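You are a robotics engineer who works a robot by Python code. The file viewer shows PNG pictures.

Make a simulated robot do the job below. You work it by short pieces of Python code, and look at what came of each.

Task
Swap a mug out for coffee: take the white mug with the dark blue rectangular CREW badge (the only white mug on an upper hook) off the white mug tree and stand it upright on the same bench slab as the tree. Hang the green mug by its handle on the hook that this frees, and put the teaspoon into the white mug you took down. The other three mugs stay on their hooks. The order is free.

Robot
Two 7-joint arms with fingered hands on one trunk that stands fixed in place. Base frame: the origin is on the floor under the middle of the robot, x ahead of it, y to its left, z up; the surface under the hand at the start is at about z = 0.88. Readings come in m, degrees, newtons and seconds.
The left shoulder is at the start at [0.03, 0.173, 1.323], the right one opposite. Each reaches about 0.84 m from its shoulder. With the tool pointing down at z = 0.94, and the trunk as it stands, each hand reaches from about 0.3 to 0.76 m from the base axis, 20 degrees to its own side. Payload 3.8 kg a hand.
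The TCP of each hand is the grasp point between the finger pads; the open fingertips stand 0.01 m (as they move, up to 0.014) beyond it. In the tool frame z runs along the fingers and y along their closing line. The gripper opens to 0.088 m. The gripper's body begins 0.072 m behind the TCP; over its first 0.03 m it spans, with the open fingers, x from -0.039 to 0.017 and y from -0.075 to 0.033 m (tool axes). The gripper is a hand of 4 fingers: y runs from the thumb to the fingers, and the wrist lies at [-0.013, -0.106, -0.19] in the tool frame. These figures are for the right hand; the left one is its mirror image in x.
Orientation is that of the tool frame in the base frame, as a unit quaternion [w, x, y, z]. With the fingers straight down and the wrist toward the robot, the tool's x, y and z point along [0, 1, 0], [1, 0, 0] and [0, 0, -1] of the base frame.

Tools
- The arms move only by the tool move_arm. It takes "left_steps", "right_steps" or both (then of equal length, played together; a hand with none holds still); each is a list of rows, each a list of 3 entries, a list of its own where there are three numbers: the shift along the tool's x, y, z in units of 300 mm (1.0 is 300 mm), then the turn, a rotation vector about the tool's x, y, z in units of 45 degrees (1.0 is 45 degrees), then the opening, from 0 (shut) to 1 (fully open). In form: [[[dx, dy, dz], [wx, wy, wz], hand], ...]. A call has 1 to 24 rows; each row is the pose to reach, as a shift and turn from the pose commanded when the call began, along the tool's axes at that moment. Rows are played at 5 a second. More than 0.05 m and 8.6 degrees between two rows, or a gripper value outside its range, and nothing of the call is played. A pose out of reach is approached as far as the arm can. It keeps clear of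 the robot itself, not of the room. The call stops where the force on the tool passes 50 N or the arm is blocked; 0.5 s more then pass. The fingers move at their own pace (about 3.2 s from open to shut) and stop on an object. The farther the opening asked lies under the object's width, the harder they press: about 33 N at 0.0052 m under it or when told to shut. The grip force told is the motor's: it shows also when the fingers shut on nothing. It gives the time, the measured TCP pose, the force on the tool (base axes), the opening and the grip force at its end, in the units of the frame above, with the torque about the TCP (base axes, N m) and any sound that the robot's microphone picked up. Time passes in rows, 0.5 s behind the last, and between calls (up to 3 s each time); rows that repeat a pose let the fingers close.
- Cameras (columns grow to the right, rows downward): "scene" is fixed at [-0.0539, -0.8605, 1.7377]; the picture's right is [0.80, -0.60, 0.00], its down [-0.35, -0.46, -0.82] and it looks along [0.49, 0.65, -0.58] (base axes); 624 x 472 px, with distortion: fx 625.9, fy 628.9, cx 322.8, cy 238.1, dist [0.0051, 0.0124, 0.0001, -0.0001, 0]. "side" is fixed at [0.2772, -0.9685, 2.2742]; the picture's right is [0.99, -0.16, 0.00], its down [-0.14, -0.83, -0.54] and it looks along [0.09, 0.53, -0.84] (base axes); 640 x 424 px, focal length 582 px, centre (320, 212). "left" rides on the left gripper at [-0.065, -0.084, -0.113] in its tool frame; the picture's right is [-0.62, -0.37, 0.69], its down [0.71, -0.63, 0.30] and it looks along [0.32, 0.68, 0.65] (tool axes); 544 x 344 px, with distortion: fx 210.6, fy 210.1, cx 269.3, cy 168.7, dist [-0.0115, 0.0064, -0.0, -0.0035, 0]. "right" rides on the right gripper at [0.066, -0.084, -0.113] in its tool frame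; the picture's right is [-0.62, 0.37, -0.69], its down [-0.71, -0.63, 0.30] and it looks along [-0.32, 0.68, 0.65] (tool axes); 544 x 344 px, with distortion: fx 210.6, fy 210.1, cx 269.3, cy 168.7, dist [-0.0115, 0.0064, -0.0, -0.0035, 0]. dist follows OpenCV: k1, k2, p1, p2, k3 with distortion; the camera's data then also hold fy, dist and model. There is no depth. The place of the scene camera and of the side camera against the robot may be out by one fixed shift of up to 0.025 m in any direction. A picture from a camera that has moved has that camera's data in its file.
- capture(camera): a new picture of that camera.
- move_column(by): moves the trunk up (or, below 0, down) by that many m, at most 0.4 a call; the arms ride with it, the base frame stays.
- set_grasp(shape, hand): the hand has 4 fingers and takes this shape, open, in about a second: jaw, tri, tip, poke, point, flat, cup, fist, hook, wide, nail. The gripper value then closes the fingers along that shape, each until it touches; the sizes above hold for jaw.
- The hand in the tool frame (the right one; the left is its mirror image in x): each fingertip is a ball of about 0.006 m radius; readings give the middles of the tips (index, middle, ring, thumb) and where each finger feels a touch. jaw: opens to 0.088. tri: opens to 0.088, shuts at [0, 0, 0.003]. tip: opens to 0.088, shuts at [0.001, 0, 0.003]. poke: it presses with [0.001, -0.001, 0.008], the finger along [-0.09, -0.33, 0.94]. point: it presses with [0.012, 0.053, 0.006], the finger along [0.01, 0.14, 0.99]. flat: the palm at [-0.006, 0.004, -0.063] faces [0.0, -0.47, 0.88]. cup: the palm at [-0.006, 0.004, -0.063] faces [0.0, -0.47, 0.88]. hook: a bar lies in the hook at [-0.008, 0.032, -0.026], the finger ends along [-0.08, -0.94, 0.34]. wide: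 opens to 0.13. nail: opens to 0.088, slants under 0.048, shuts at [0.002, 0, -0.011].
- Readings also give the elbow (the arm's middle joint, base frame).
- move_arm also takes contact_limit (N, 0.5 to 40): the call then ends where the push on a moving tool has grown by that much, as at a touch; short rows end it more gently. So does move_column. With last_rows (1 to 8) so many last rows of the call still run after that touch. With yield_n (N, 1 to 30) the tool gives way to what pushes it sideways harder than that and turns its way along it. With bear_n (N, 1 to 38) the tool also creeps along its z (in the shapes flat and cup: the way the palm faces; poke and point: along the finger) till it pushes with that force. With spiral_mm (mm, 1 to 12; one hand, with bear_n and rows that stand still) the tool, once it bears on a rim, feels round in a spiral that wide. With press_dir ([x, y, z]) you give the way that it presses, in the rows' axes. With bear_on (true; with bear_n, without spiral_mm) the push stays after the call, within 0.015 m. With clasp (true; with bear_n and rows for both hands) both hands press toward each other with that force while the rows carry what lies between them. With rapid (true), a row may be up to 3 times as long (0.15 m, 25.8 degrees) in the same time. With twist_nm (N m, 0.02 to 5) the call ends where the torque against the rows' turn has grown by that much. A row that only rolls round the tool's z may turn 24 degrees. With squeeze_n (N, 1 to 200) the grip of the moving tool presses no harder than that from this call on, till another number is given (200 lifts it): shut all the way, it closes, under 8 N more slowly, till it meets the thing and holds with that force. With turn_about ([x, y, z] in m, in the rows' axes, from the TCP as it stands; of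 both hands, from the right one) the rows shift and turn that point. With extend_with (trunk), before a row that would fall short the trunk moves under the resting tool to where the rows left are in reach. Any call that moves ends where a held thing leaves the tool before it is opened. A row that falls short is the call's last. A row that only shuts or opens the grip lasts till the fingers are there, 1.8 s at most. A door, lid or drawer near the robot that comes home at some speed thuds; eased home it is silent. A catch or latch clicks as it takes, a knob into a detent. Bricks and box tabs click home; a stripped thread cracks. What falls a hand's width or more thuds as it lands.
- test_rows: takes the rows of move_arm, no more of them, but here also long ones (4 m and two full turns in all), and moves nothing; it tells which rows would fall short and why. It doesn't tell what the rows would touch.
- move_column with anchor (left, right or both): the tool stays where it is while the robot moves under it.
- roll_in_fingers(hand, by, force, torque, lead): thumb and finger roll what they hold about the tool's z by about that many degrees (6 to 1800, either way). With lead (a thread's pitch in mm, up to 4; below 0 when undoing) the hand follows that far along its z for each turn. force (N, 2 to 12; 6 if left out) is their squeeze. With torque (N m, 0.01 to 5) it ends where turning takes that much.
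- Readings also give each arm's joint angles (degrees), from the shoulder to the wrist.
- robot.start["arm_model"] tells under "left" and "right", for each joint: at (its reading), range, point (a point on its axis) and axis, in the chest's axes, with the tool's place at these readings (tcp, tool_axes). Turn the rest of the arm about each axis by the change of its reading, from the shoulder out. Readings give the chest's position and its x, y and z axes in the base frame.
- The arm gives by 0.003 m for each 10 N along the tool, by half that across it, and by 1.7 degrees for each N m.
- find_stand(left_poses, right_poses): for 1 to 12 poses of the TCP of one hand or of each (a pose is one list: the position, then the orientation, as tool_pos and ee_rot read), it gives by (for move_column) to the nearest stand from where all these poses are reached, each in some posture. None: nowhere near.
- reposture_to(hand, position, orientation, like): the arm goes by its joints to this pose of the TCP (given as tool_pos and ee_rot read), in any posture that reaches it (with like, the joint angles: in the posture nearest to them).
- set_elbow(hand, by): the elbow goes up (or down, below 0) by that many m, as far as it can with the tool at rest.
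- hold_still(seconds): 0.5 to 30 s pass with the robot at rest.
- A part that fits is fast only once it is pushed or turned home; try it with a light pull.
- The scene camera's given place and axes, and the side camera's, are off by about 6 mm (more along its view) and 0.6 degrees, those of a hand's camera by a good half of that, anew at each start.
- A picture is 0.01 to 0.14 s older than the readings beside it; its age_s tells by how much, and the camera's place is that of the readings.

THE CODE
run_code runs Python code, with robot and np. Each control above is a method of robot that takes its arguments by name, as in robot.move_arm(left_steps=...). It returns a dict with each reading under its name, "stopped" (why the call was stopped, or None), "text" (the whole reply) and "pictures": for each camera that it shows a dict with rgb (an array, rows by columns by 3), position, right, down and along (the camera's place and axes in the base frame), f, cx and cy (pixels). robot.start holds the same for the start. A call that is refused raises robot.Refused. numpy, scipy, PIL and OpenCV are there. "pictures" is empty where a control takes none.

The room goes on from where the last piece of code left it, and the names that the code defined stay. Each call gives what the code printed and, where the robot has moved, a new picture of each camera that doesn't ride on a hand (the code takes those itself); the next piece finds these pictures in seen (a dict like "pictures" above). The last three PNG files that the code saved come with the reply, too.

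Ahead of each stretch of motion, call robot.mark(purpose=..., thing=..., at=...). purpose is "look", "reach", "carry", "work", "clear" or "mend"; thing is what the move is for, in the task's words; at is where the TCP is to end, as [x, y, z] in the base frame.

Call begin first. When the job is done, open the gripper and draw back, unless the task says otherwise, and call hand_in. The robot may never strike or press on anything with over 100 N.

Request:
begin()

```text
The code runs in /workdir/runs/start0.
time_s: 0.0
left_tool_pos: [0.4656, -0.0455, 1.3838]
left_ee_rot: [0.0, 0.706, 0.708, 0.0]
left_force: [0.1, 0.3, 0.7]
left_torque: [0.02, 0.01, 0.01]
left_grip_width: 0.0876
left_grip_force: 0.1
left_shape: jaw
left_fingertips: [[-0.0047, 0.049, 0.0016], [0.0088, 0.05, 0.0031], [0.0229, 0.0497, 0.0003], [-0.0004, -0.0504, 0.0007]]
left_joint angles: [-43.4, 22.8, -4.0, 97.4, -48.0, 50.6, 61.7]
left_elbow: [0.145, 0.1714, 1.6262]
right_tool_pos: [0.3438, -0.3623, 1.4794]
right_ee_rot: [-0.001, 0.707, 0.707, 0.0]
right_force: [-0.2, 0.2, -0.9]
right_torque: [-0.02, -0.01, 0.0]
right_grip_width: 0.0876
right_grip_force: 0.0
right_shape: jaw
right_fingertips: [[0.0056, 0.049, 0.0023], [-0.009, 0.0504, 0.0035], [-0.0224, 0.0504, -0.0001], [0.0003, -0.0504, 0.0009]]
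right_joint angles: [10.4, -18.8, -5.3, 100.3, -8.6, 57.5, -20.9]
right_elbow: [-0.0407, -0.2732, 1.6235]
trunk travel left (down, up): [-0.33, 0.26]
chest position: [0.0003, 0.0004, 1.3231]
chest axes: [[1.0, 0.0, -0.0002], [0.0, 1.0, 0.0001], [0.0002, -0.0001, 1.0]]
at 0 s; pictures: scene, side
```

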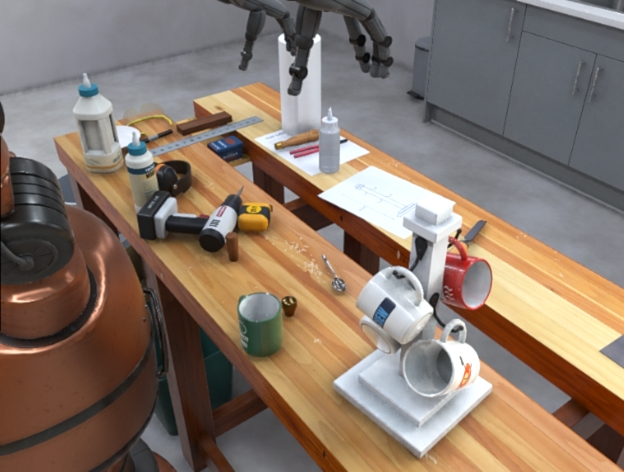

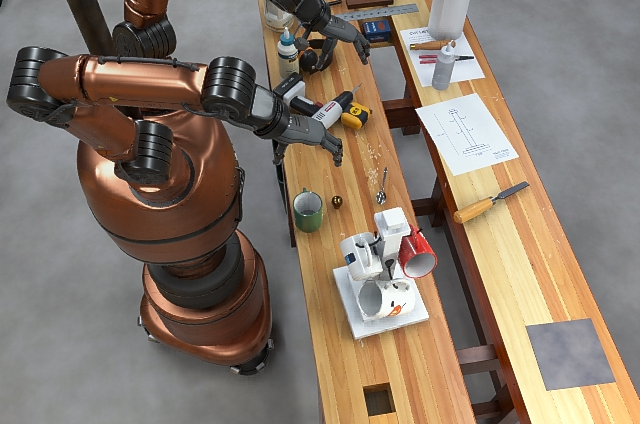

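```python
import numpy as np, cv2, json
from PIL import Image
S=robot.start
print(S.keys())
print(json.dumps(S['arm_model'],default=str)[:4000])
P={}
for c in ['scene','side','left','right']:
    r=robot.capture(camera=c)
    p=r['pictures'][c]; P[c]=p
    print(c,{k:v for k,v in p.items() if k!='rgb'})
def crop(p,box,s,name):
    im=Image.fromarray(p['rgb']).crop(box); im=im.resize((im.width*s,im.height*s),Image.BICUBIC); im.save(name)
crop(P['scene'],(310,180,520,470),4,'a.png')
crop(P['side'],(280,150,460,350),5,'b.png')
im=np.vstack([P['left']['rgb'],P['right']['rgb']]); Image.fromarray(im).resize((1088,1376),Image.BICUBIC).save('c.png')
```

```text
dict_keys(['stopped', 'text', 'time_s', 'left_tool_pos', 'left_ee_rot', 'left_force', 'left_torque', 'left_grip_width', 'left_grip_force', 'left_shape', 'left_fingertips', 'left_joint angles', 'left_elbow', 'right_tool_pos', 'right_ee_rot', 'right_force', 'right_torque', 'right_grip_width', 'right_grip_force', 'right_shape', 'right_fingertips', 'right_joint angles', 'right_elbow', 'trunk travel left (down, up)', 'chest position', 'chest axes', 'pictures', 'arm_model'])
{"left": {"at": [-43.38, 22.81, -4.02, 97.4, -47.99, 50.63, 61.73], "range": [[-129.0, 129.0], [-84.0, 118.0], [-147.0, 147.0], [2.0, 147.0], [-164.0, 164.0], [-115.0, 115.0], [-172.0, 172.0]], "point": [[0.0298, 0.1193, -0.1483], [0.0298, 0.1736, 0.0003], [0.057, 0.18, 0.0928], [0.146, 0.1708, 0.303], [0.2234, 0.1052, 0.3088], [0.3599, -0.0326, 0.2509], [0.402, -0.0326, 0.195]], "axis": [[-0.0002, 0.343, 0.9394], [0.6869, 0.6827, -0.2492], [-0.2816, -0.066, -0.9573], [0.6382, 0.7321, -0.2382], [-0.6743, 0.6809, 0.286], [0.7032, 0.4737, 0.5301], [-0.602, 0.0001, 0.7985]], "slides": [false, false, false, false, false, false, false], "tcp": [0.4658, -0.0453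, 0.0611], "tool_axes": [[-0.0001, 1.0, -0.0002], [1.0, 0.0001, 0.0002], [0.0002, -0.0002, -1.0]]}, "right": {"at": [10.38, -18.76, -5.31, 100.34, -8.64, 57.47, -20.89], "range": [[-129.0, 129.0], [-84.0, 118.0], [-147.0, 147.0], [2.0, 147.0], [-164.0, 164.0], [-115.0, 115.0], [-172.0, 172.0]], "point": [[0.0298, -0.1191, -0.1483], [0.0298, -0.1733, 0.0003], [-0.0008, -0.1995, 0.0882], [-0.0399, -0.273, 0.301], [0.0455, -0.3133, 0.3383], [0.2383, -0.3742, 0.3474], [0.2805, -0.3742, 0.2915]], "axis": [[0.0002, 0.3428, -0.9394], [0.1801, 0.924, 0.3372], [-0.3165, -0.2702, 0.9093], [0.2655, 0.895, 0.3584], [0.9527, -0.3006, 0.0449], [0.2848, 0.9344, 0.2142], [0.6019, -0.0004, -0.7986]], "slides": [false, false, false, false, false, false, false], "tcp": [0.3443, -0.3617, 0.1576], "tool_axes": [[0.0, 1.0, -0.0005], [1.0, 0.0, 0.0001], [0.0001, -0.0005, -1.0]]}}
scene {'position': array([-0.0539, -0.8605,  1.7377]), 'right': array([ 0.8001, -0.5998,  0.    ]), 'down': array([-0.3468, -0.4626, -0.816 ]), 'along': array([ 0.4894,  0.6529, -0.5781]), 'f': 625.9, 'cx': 322.8, 'cy': 238.1, 'fy': 628.9, 'dist': array([ 0.0051,  0.0124,  0.0001, -0.0001,  0.    ]), 'model': 'radial', 'age_s': 0.026}
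side {'position': array([ 0.2772, -0.9685,  2.2742]), 'right': array([ 0.9867, -0.1627,  0.    ]), 'down': array([-0.1368, -0.83  , -0.5407]), 'along': array([ 0.0879,  0.5335, -0.8412]), 'f': 582.5, 'cx': 320.0, 'cy': 212.0, 'age_s': 0.049}
left {'position': array([ 0.3819, -0.11  ,  1.4964]), 'right': array([-0.3678, -0.621 , -0.6922]), 'down': array([-0.63  ,  0.7139, -0.3057]), 'along': array([ 0.6839,  0.3236, -0.6538]), 'f': 210.6, 'cx': 269.3, 'cy': 168.7, 'fy': 210.1, 'dist': array([-0.0115,  0.0064, -0.    , -0.0035,  0.    ]), 'model': 'radial', 'age_s': 0.041}
right {'position': array([ 0.2608, -0.2972,  1.593 ]), 'right': array([ 0.3685, -0.6196,  0.693 ]), 'down': array([-0.6308, -0.7143, -0.3033]), 'along': array([ 0.6829, -0.3254, -0.654 ]), 'f': 210.6, 'cx': 269.3, 'cy': 168.7, 'fy': 210.1, 'dist': array([-0.0115,  0.0064, -0.    , -0.0035,  0.    ]), 'model': 'radial', 'age_s': 0.021}
at 0 s; pictures: a.png, b.png, c.png
```

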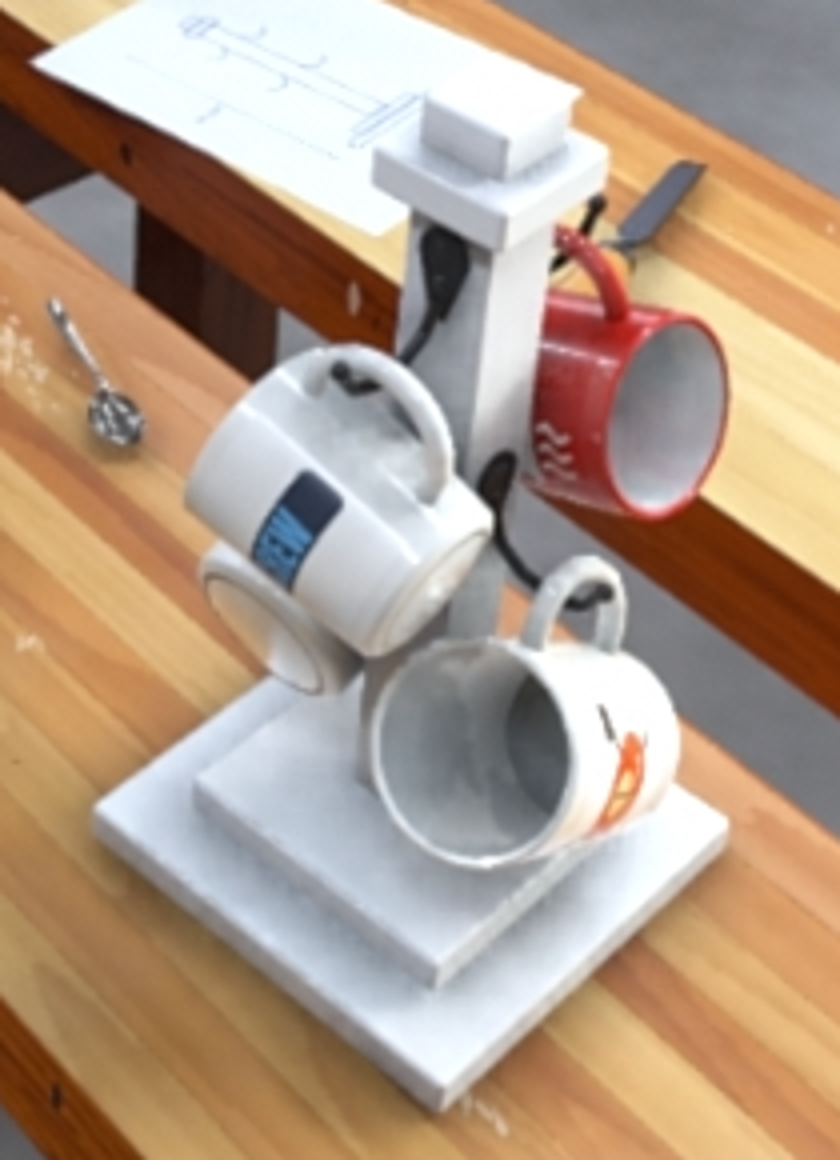

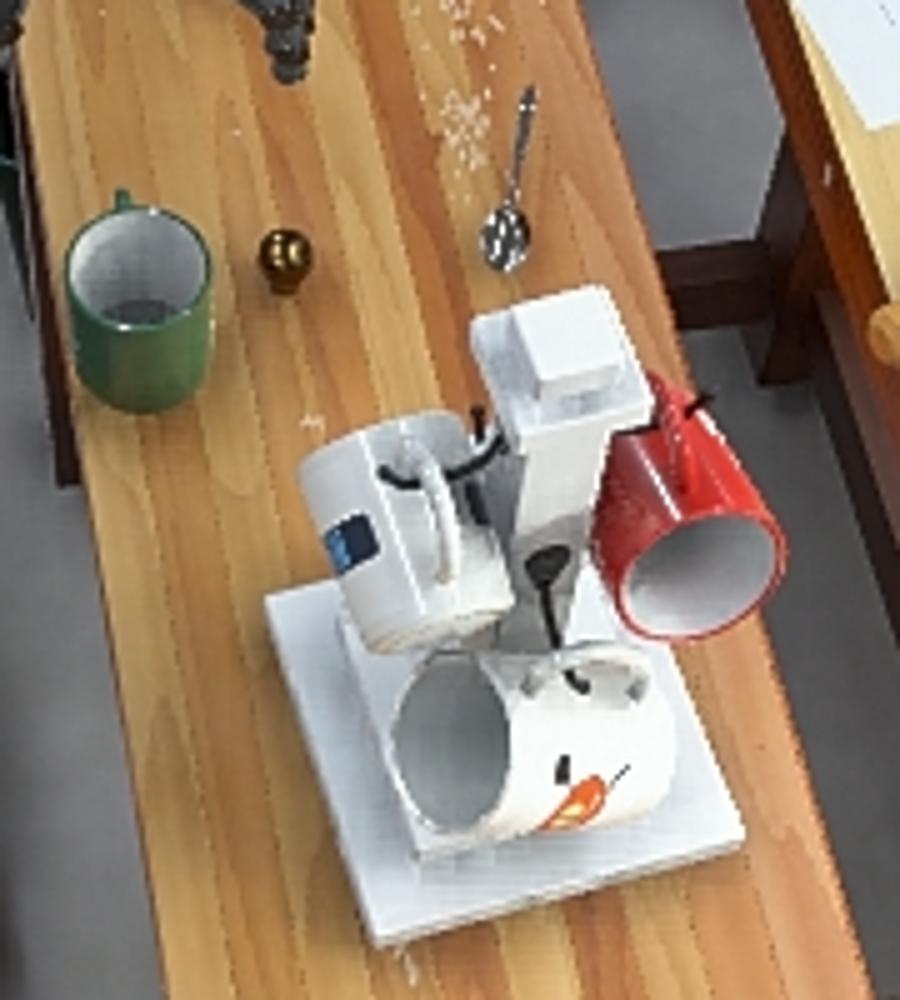

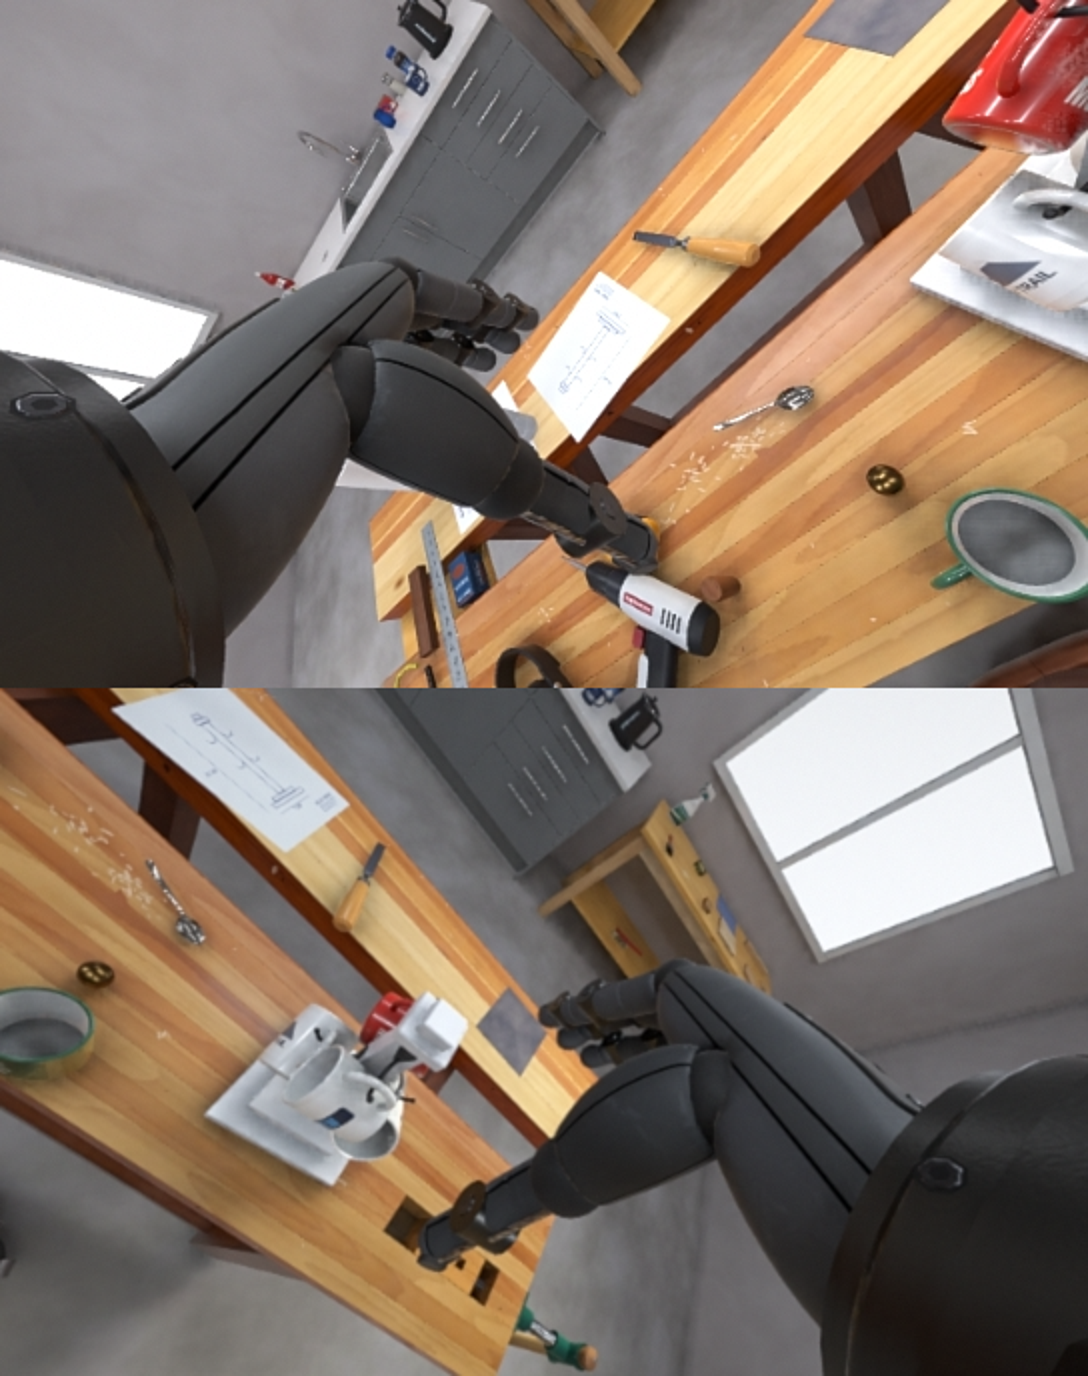

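```python
from PIL import ImageDraw
from scipy.spatial.transform import Rotation as R, Slerp
from scipy.optimize import least_squares
def KD(p):
    K=np.array([[p['f'],0,p['cx']],[0,p.get('fy',p['f']),p['cy']],[0,0,1.]])
    return K,np.array(p.get('dist',np.zeros(5)),float)
def RM(p): 
    M=np.array([p['right'],p['down'],p['along']],float)
    u,s,vt=np.linalg.svd(M); return u@vt
def proj(p,X):
    X=np.atleast_2d(np.array(X,float)); K,D=KD(p)
    Xc=(X-p['position'])@RM(p).T
    x=Xc[:,0]/Xc[:,2]; y=Xc[:,1]/Xc[:,2]; r2=x*x+y*y
    k1,k2,p1,p2,k3=D
    rad=1+k1*r2+k2*r2**2+k3*r2**3
    xd=x*rad+2*p1*x*y+p2*(r2+2*x*x); yd=y*rad+p1*(r2+2*y*y)+2*p2*x*y
    return np.c_[K[0,0]*xd+K[0,2],K[1,1]*yd+K[1,2]]
def ray(p,uv):
    K,D=KD(p)
    q=cv2.undistortPoints(np.array(uv,float).reshape(-1,1,2),K,D).reshape(2)
    d=RM(p).T@np.array([q[0],q[1],1]); return np.array(p['position']),d/np.linalg.norm(d)
def onz(p,uv,z):
    o,d=ray(p,uv); return o+d*(z-o[2])/d[2]
def tri(obs):
    A=np.zeros((3,3));b=np.zeros(3)
    for p,uv in obs:
        o,d=ray(p,uv); M=np.eye(3)-np.outer(d,d); A+=M;b+=M@o
    X=np.linalg.solve(A,b)
    return X,[np.round(proj(p,X)[0]-uv,1) for p,uv in obs]
def view(p,box,s,name=None,pts=None,lines=None,grid=10,gamma=1.0):
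    x0,y0,x1,y1=box
    rgb=p['rgb']
    if gamma!=1: rgb=(255*(rgb/255.)**gamma).astype(np.uint8)
    im=Image.fromarray(rgb).crop(box).resize(((x1-x0)*s,(y1-y0)*s),Image.LANCZOS)
    d=ImageDraw.Draw(im)
    T=lambda u,v:((u-x0+0.5)*s,(v-y0+0.5)*s)
    if grid:
        for u in range(-(-x0//grid)*grid,x1,grid):
            x=T(u,0)[0]; d.line([(x,0),(x,7)],fill=(0,255,255)); d.text((x+2,7),str(u),fill=(0,0,255))
            for v in range(-(-y0//grid)*grid,y1,grid):
                x,y=T(u,v); d.ellipse([x-1,y-1,x+1,y+1],fill=(0,255,255))
        for v in range(-(-y0//grid)*grid,y1,grid):
            y=T(0,v)[1]; d.line([(0,y),(7,y)],fill=(0,255,255)); d.text((8,y-5),str(v),fill=(0,0,255))
    cols=[(255,0,255),(0,200,0),(255,0,0),(0,80,255),(255,200,0)]
    if pts is not None:
        for u,v in proj(p,pts):
            x,y=T(u,v); d.ellipse([x-2,y-2,x+2,y+2],fill=(255,0,255))
    if lines is not None:
        for i,L in enumerate(lines):
            d.line([T(u,v) for u,v in proj(p,L)],fill=cols[i%5],width=1)
    if name: im.save(name)
    return im
view(P['scene'],(325,190,505,465),5,'a.png')
view(P['side'],(325,200,445,345),8,'b.png')
view(P['right'],(95,140,245,260),8,'c.png')
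```

```text
at 0 s; pictures: a.png, b.png, c.png
```

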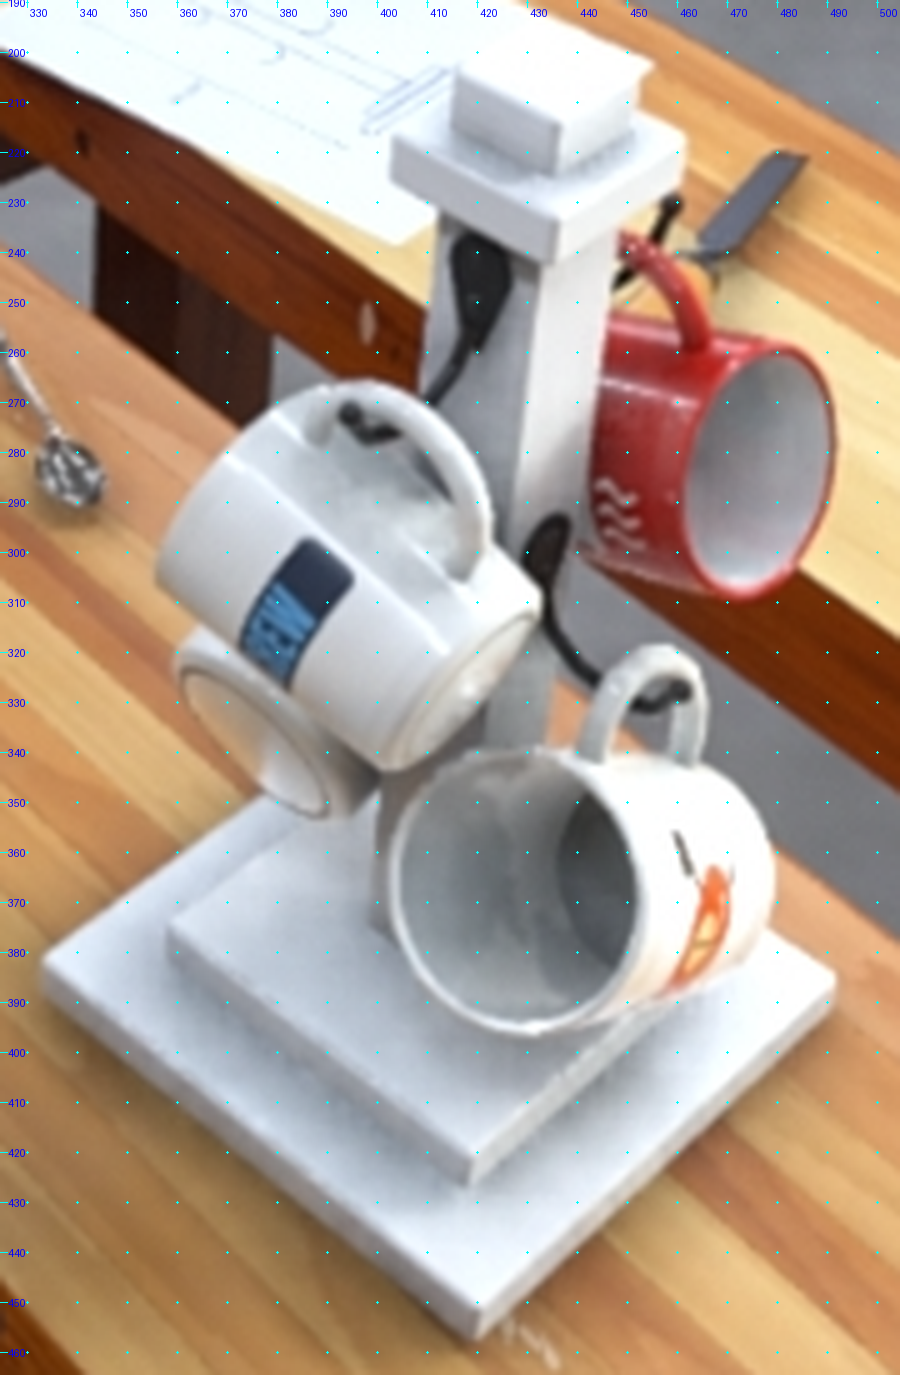

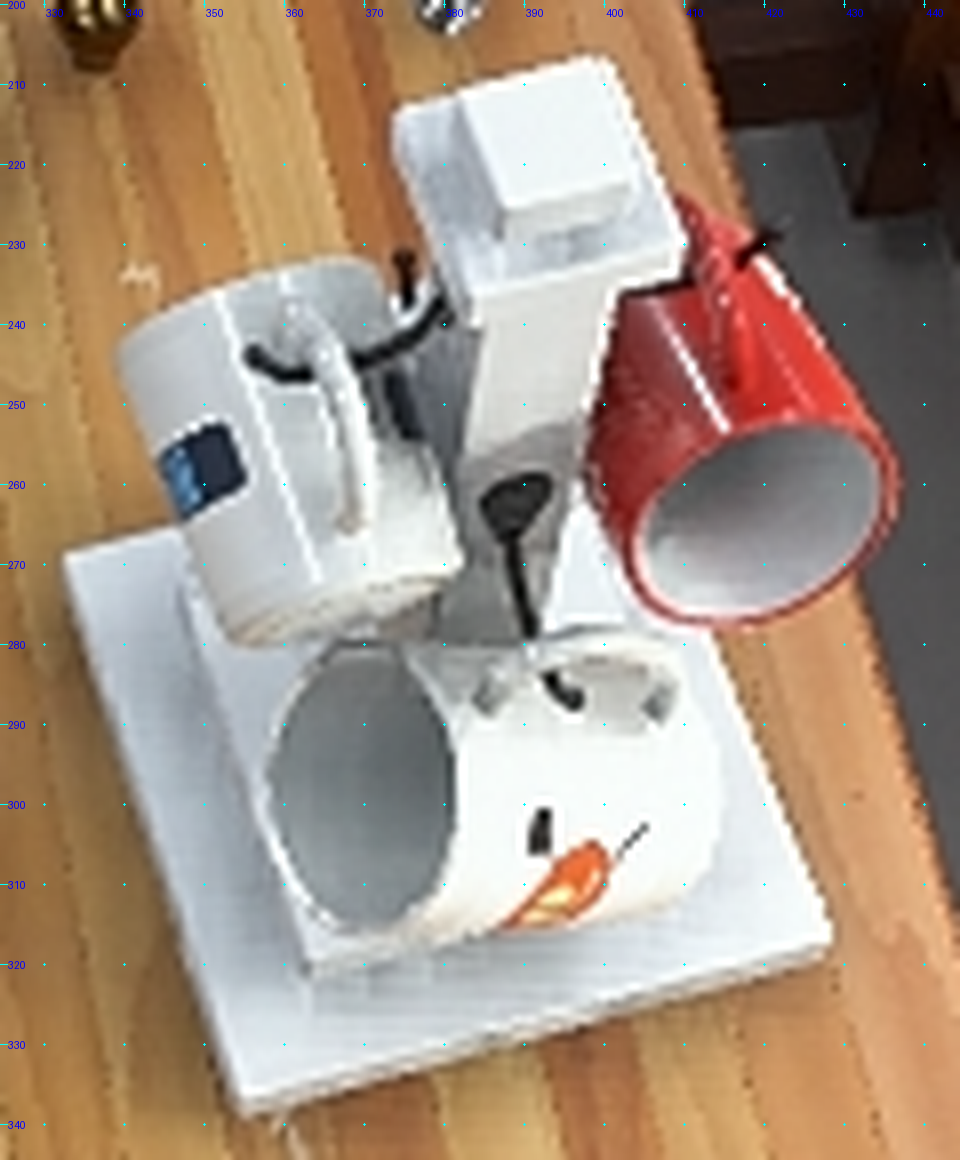

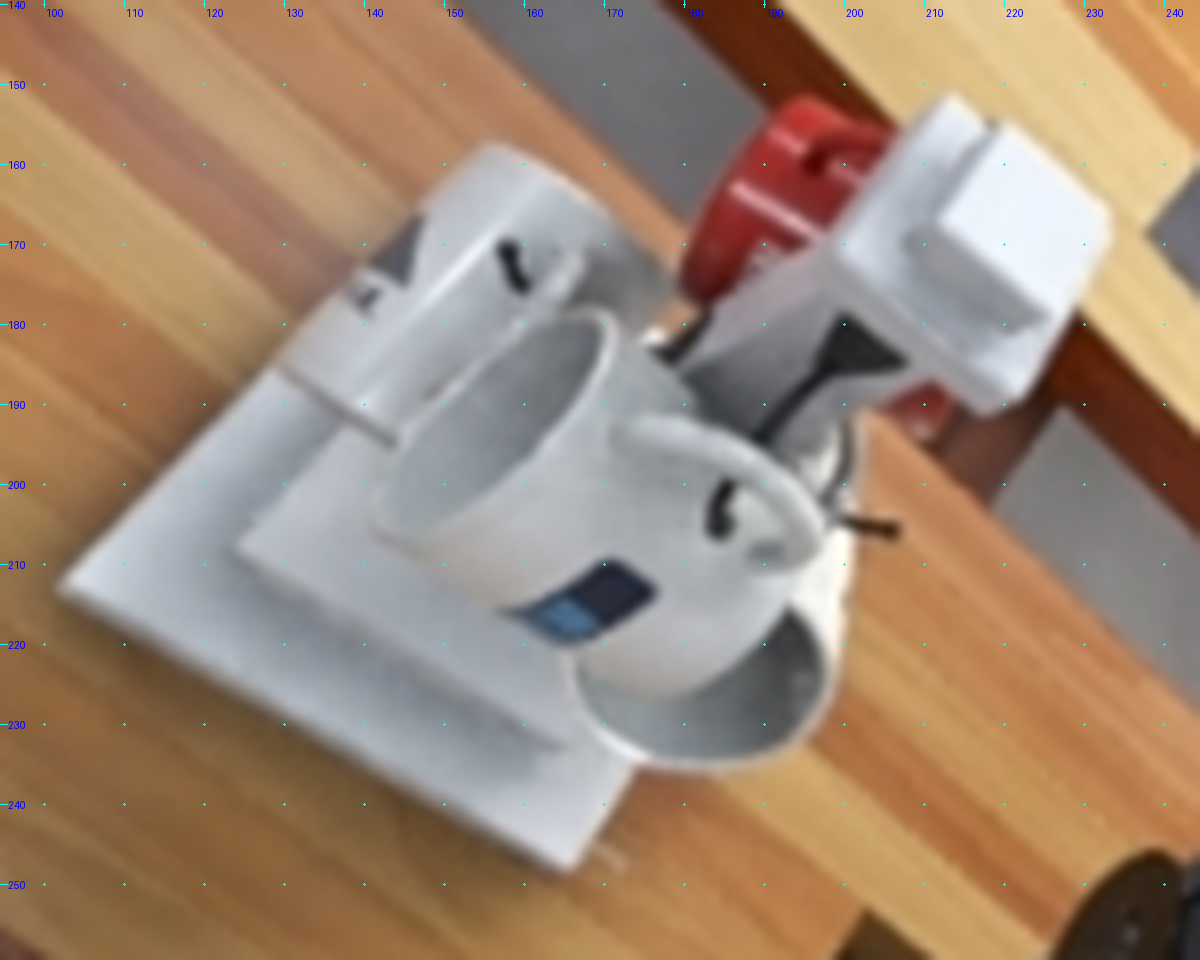

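```python
view(P['scene'],(220,235,360,370),8,'a.png')
view(P['side'],(280,155,400,245),10,'b.png')
view(P['left'],(344,130,544,320),6,'c.png')
```

```text
at 0 s; pictures: a.png, b.png, c.png
```

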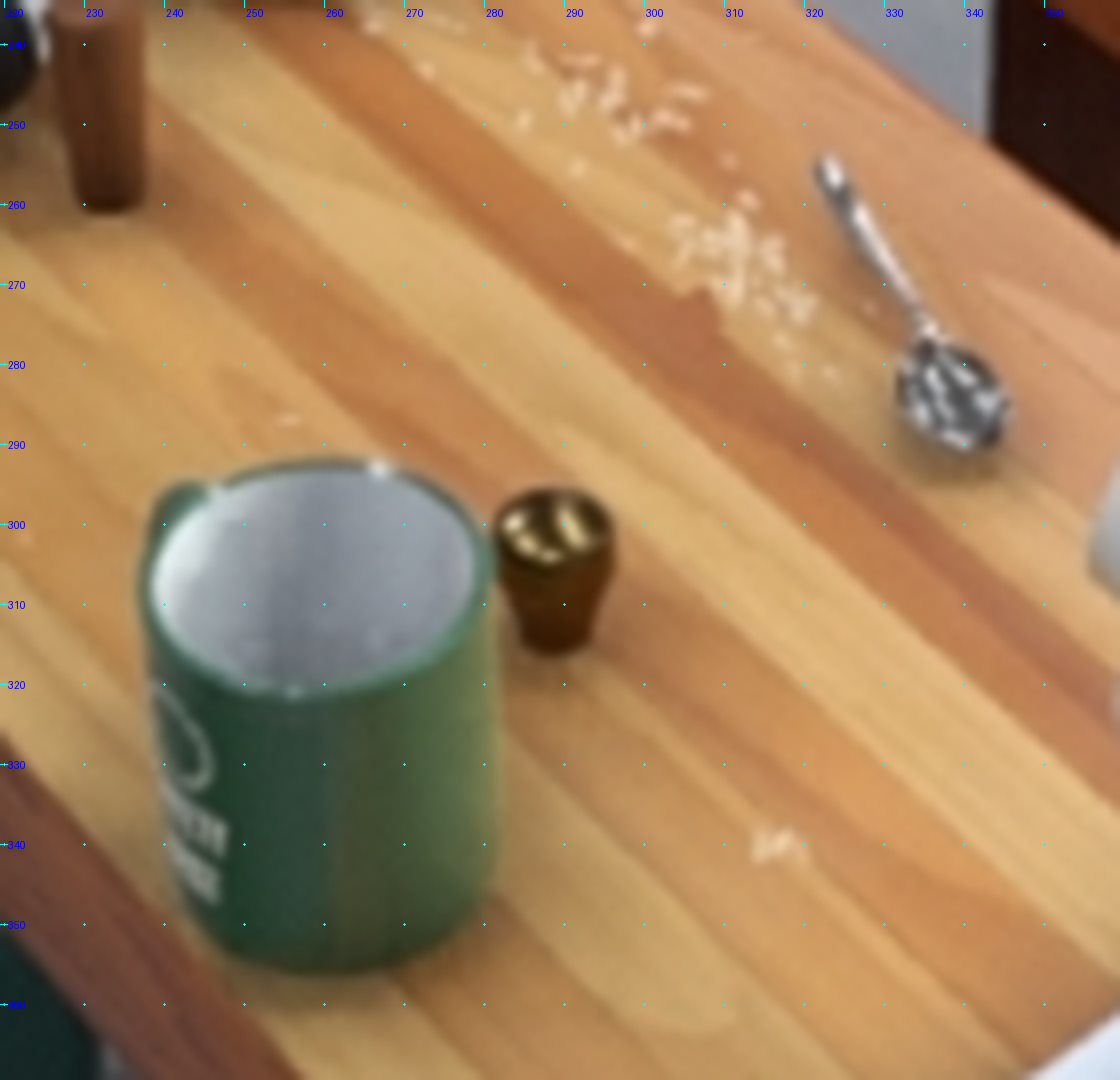

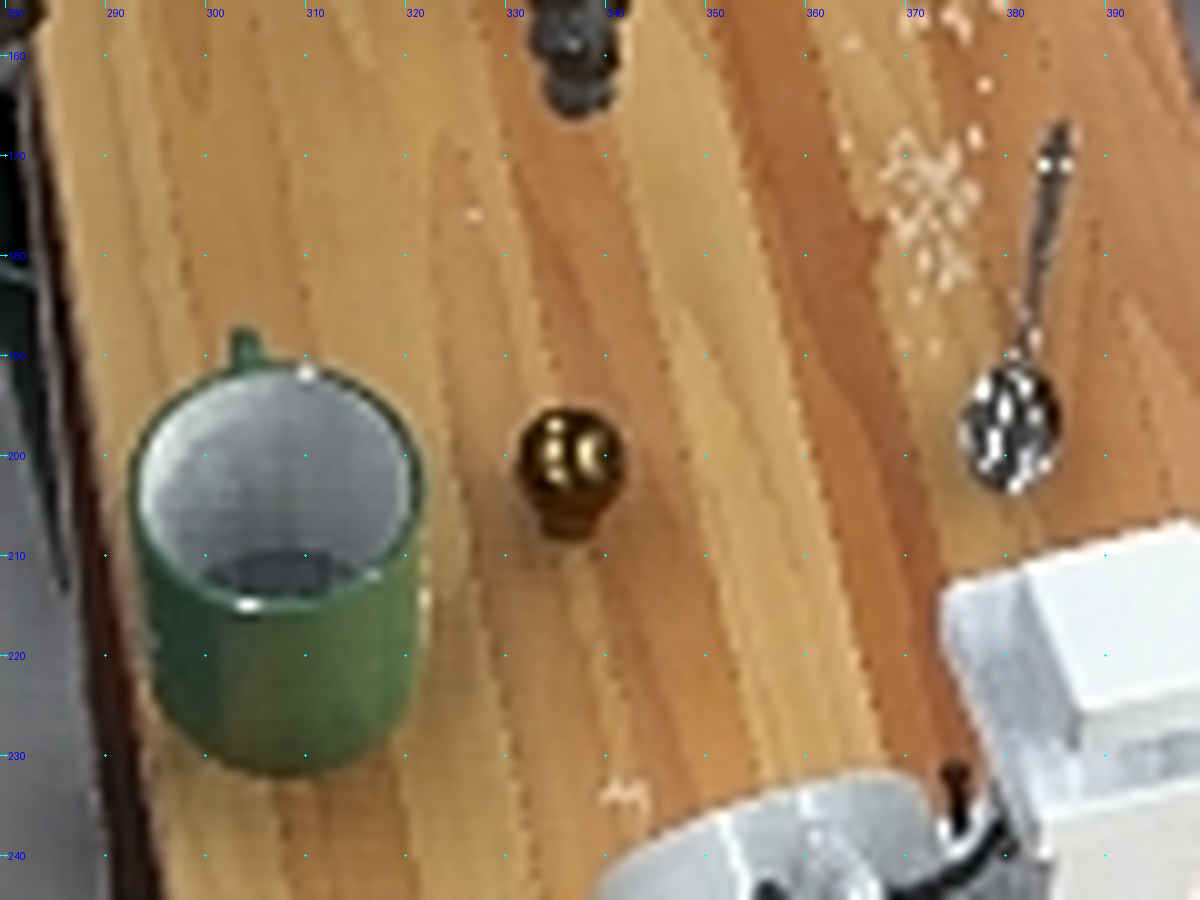

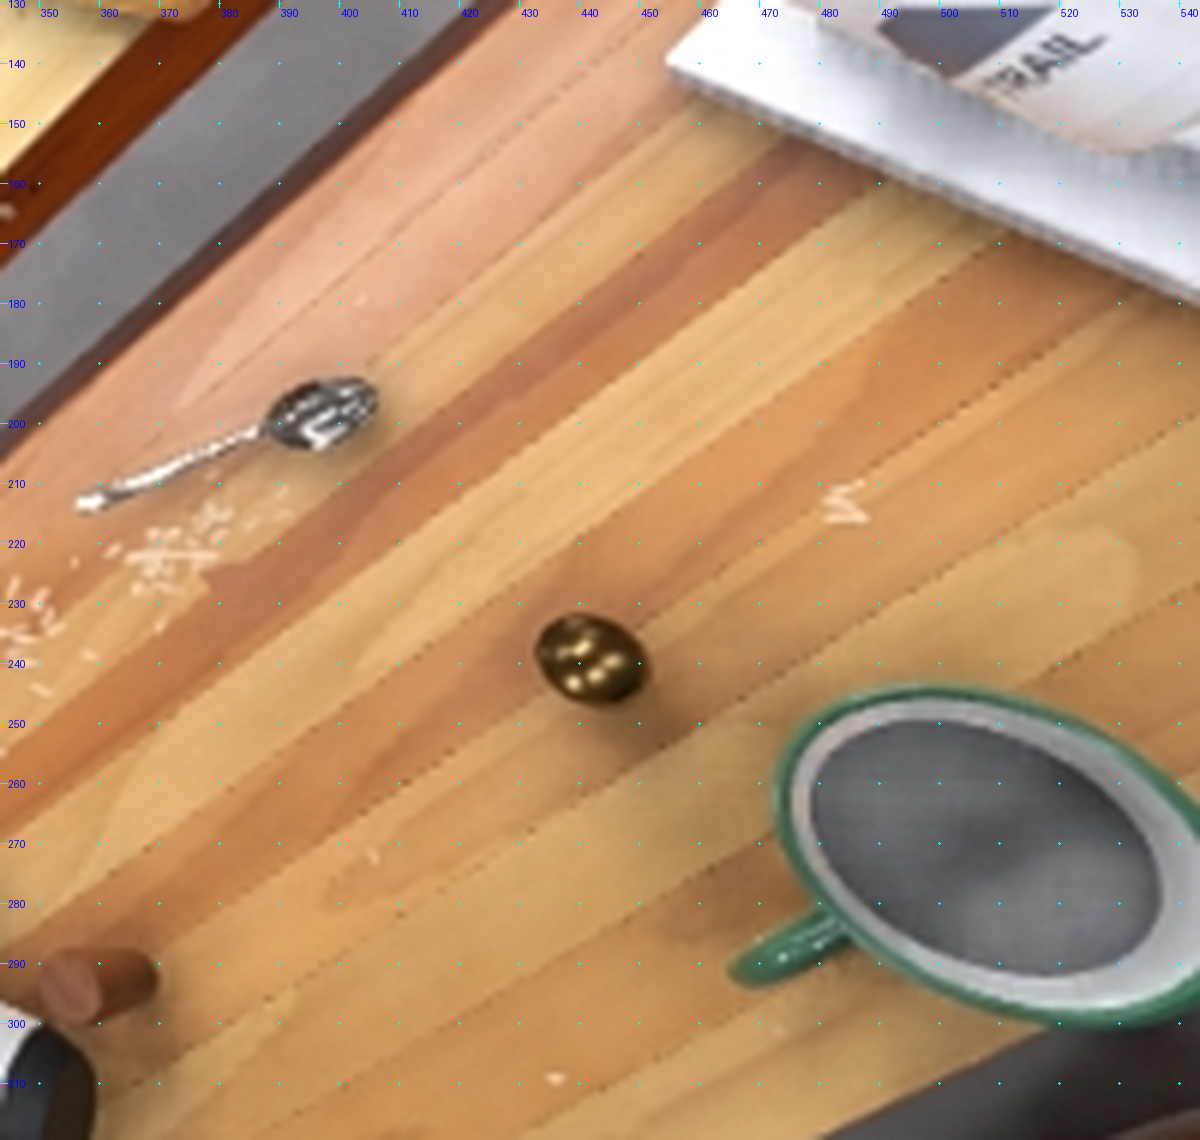

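```python
view(P['right'],(0,0,200,210),6,'a.png')
view(P['side'],(405,85,625,400),4,'b.png')
view(P['left'],(250,0,544,230),4,'c.png')
```

```text
at 0 s; pictures: a.png, b.png, c.png
```

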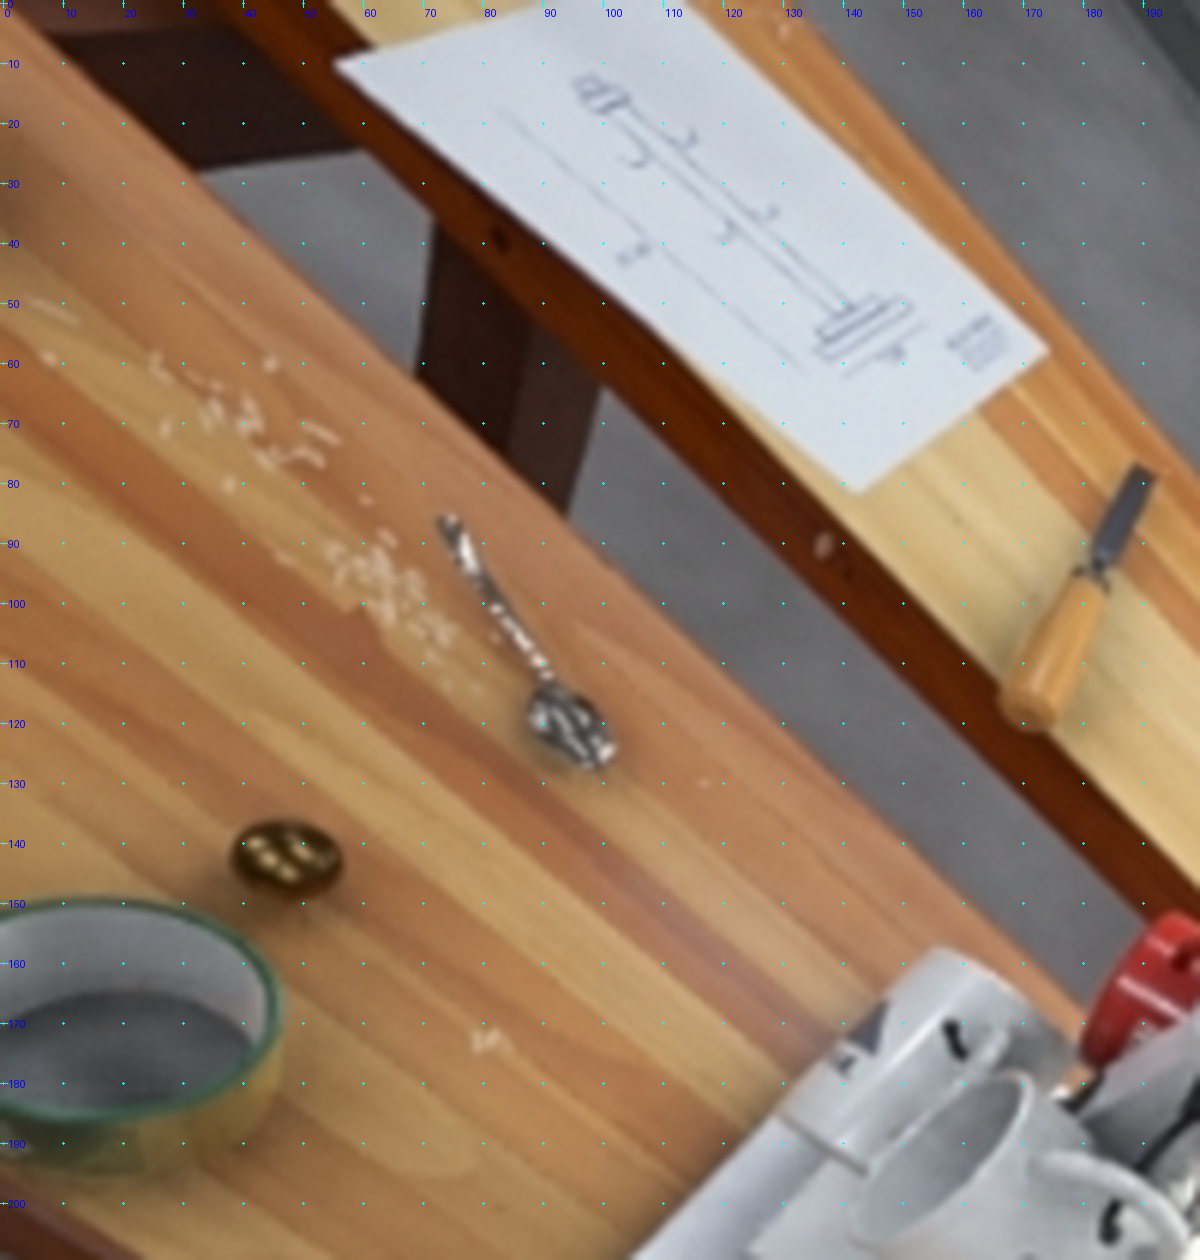

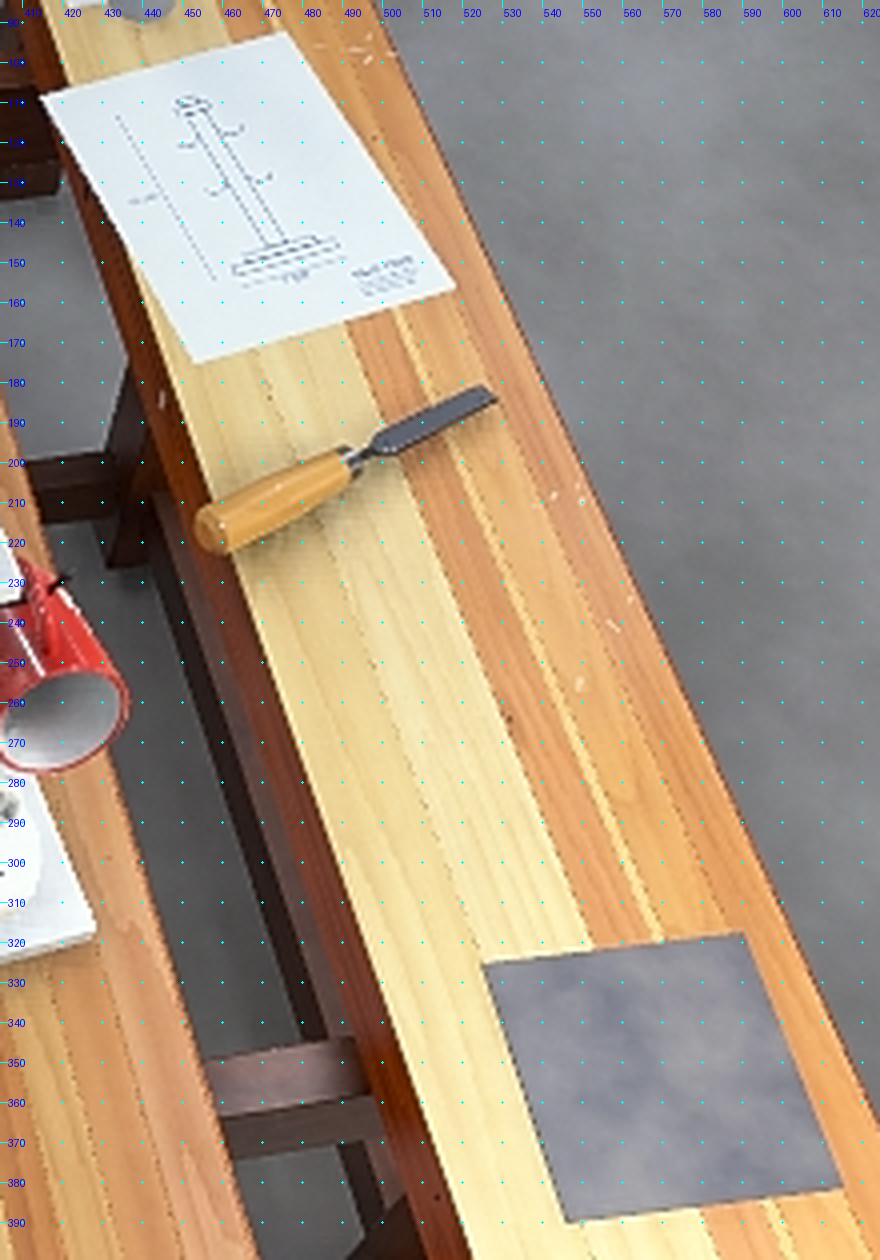

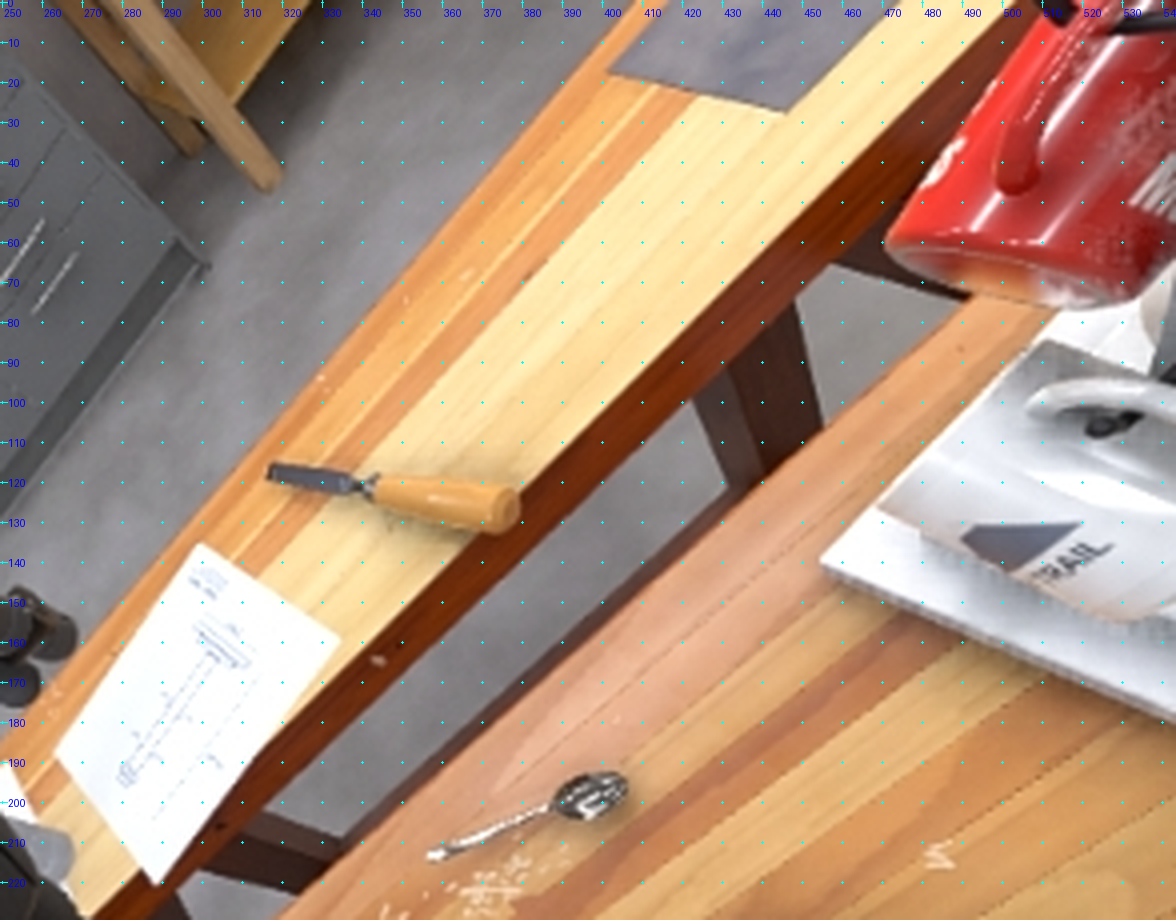

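```python
view(P['scene'],(305,155,505,265),6,'a.png')
view(P['right'],(180,140,290,320),6,'b.png')
i1=view(P['side'],(350,370,410,424),8); i2=view(P['scene'],(574,320,624,374),8)
im=Image.new('RGB',(i1.width+i2.width,i1.height)); im.paste(i1,(0,0)); im.paste(i2,(i1.width,0)); im.save('c.png')
```

```text
at 0 s; pictures: a.png, b.png, c.png
```

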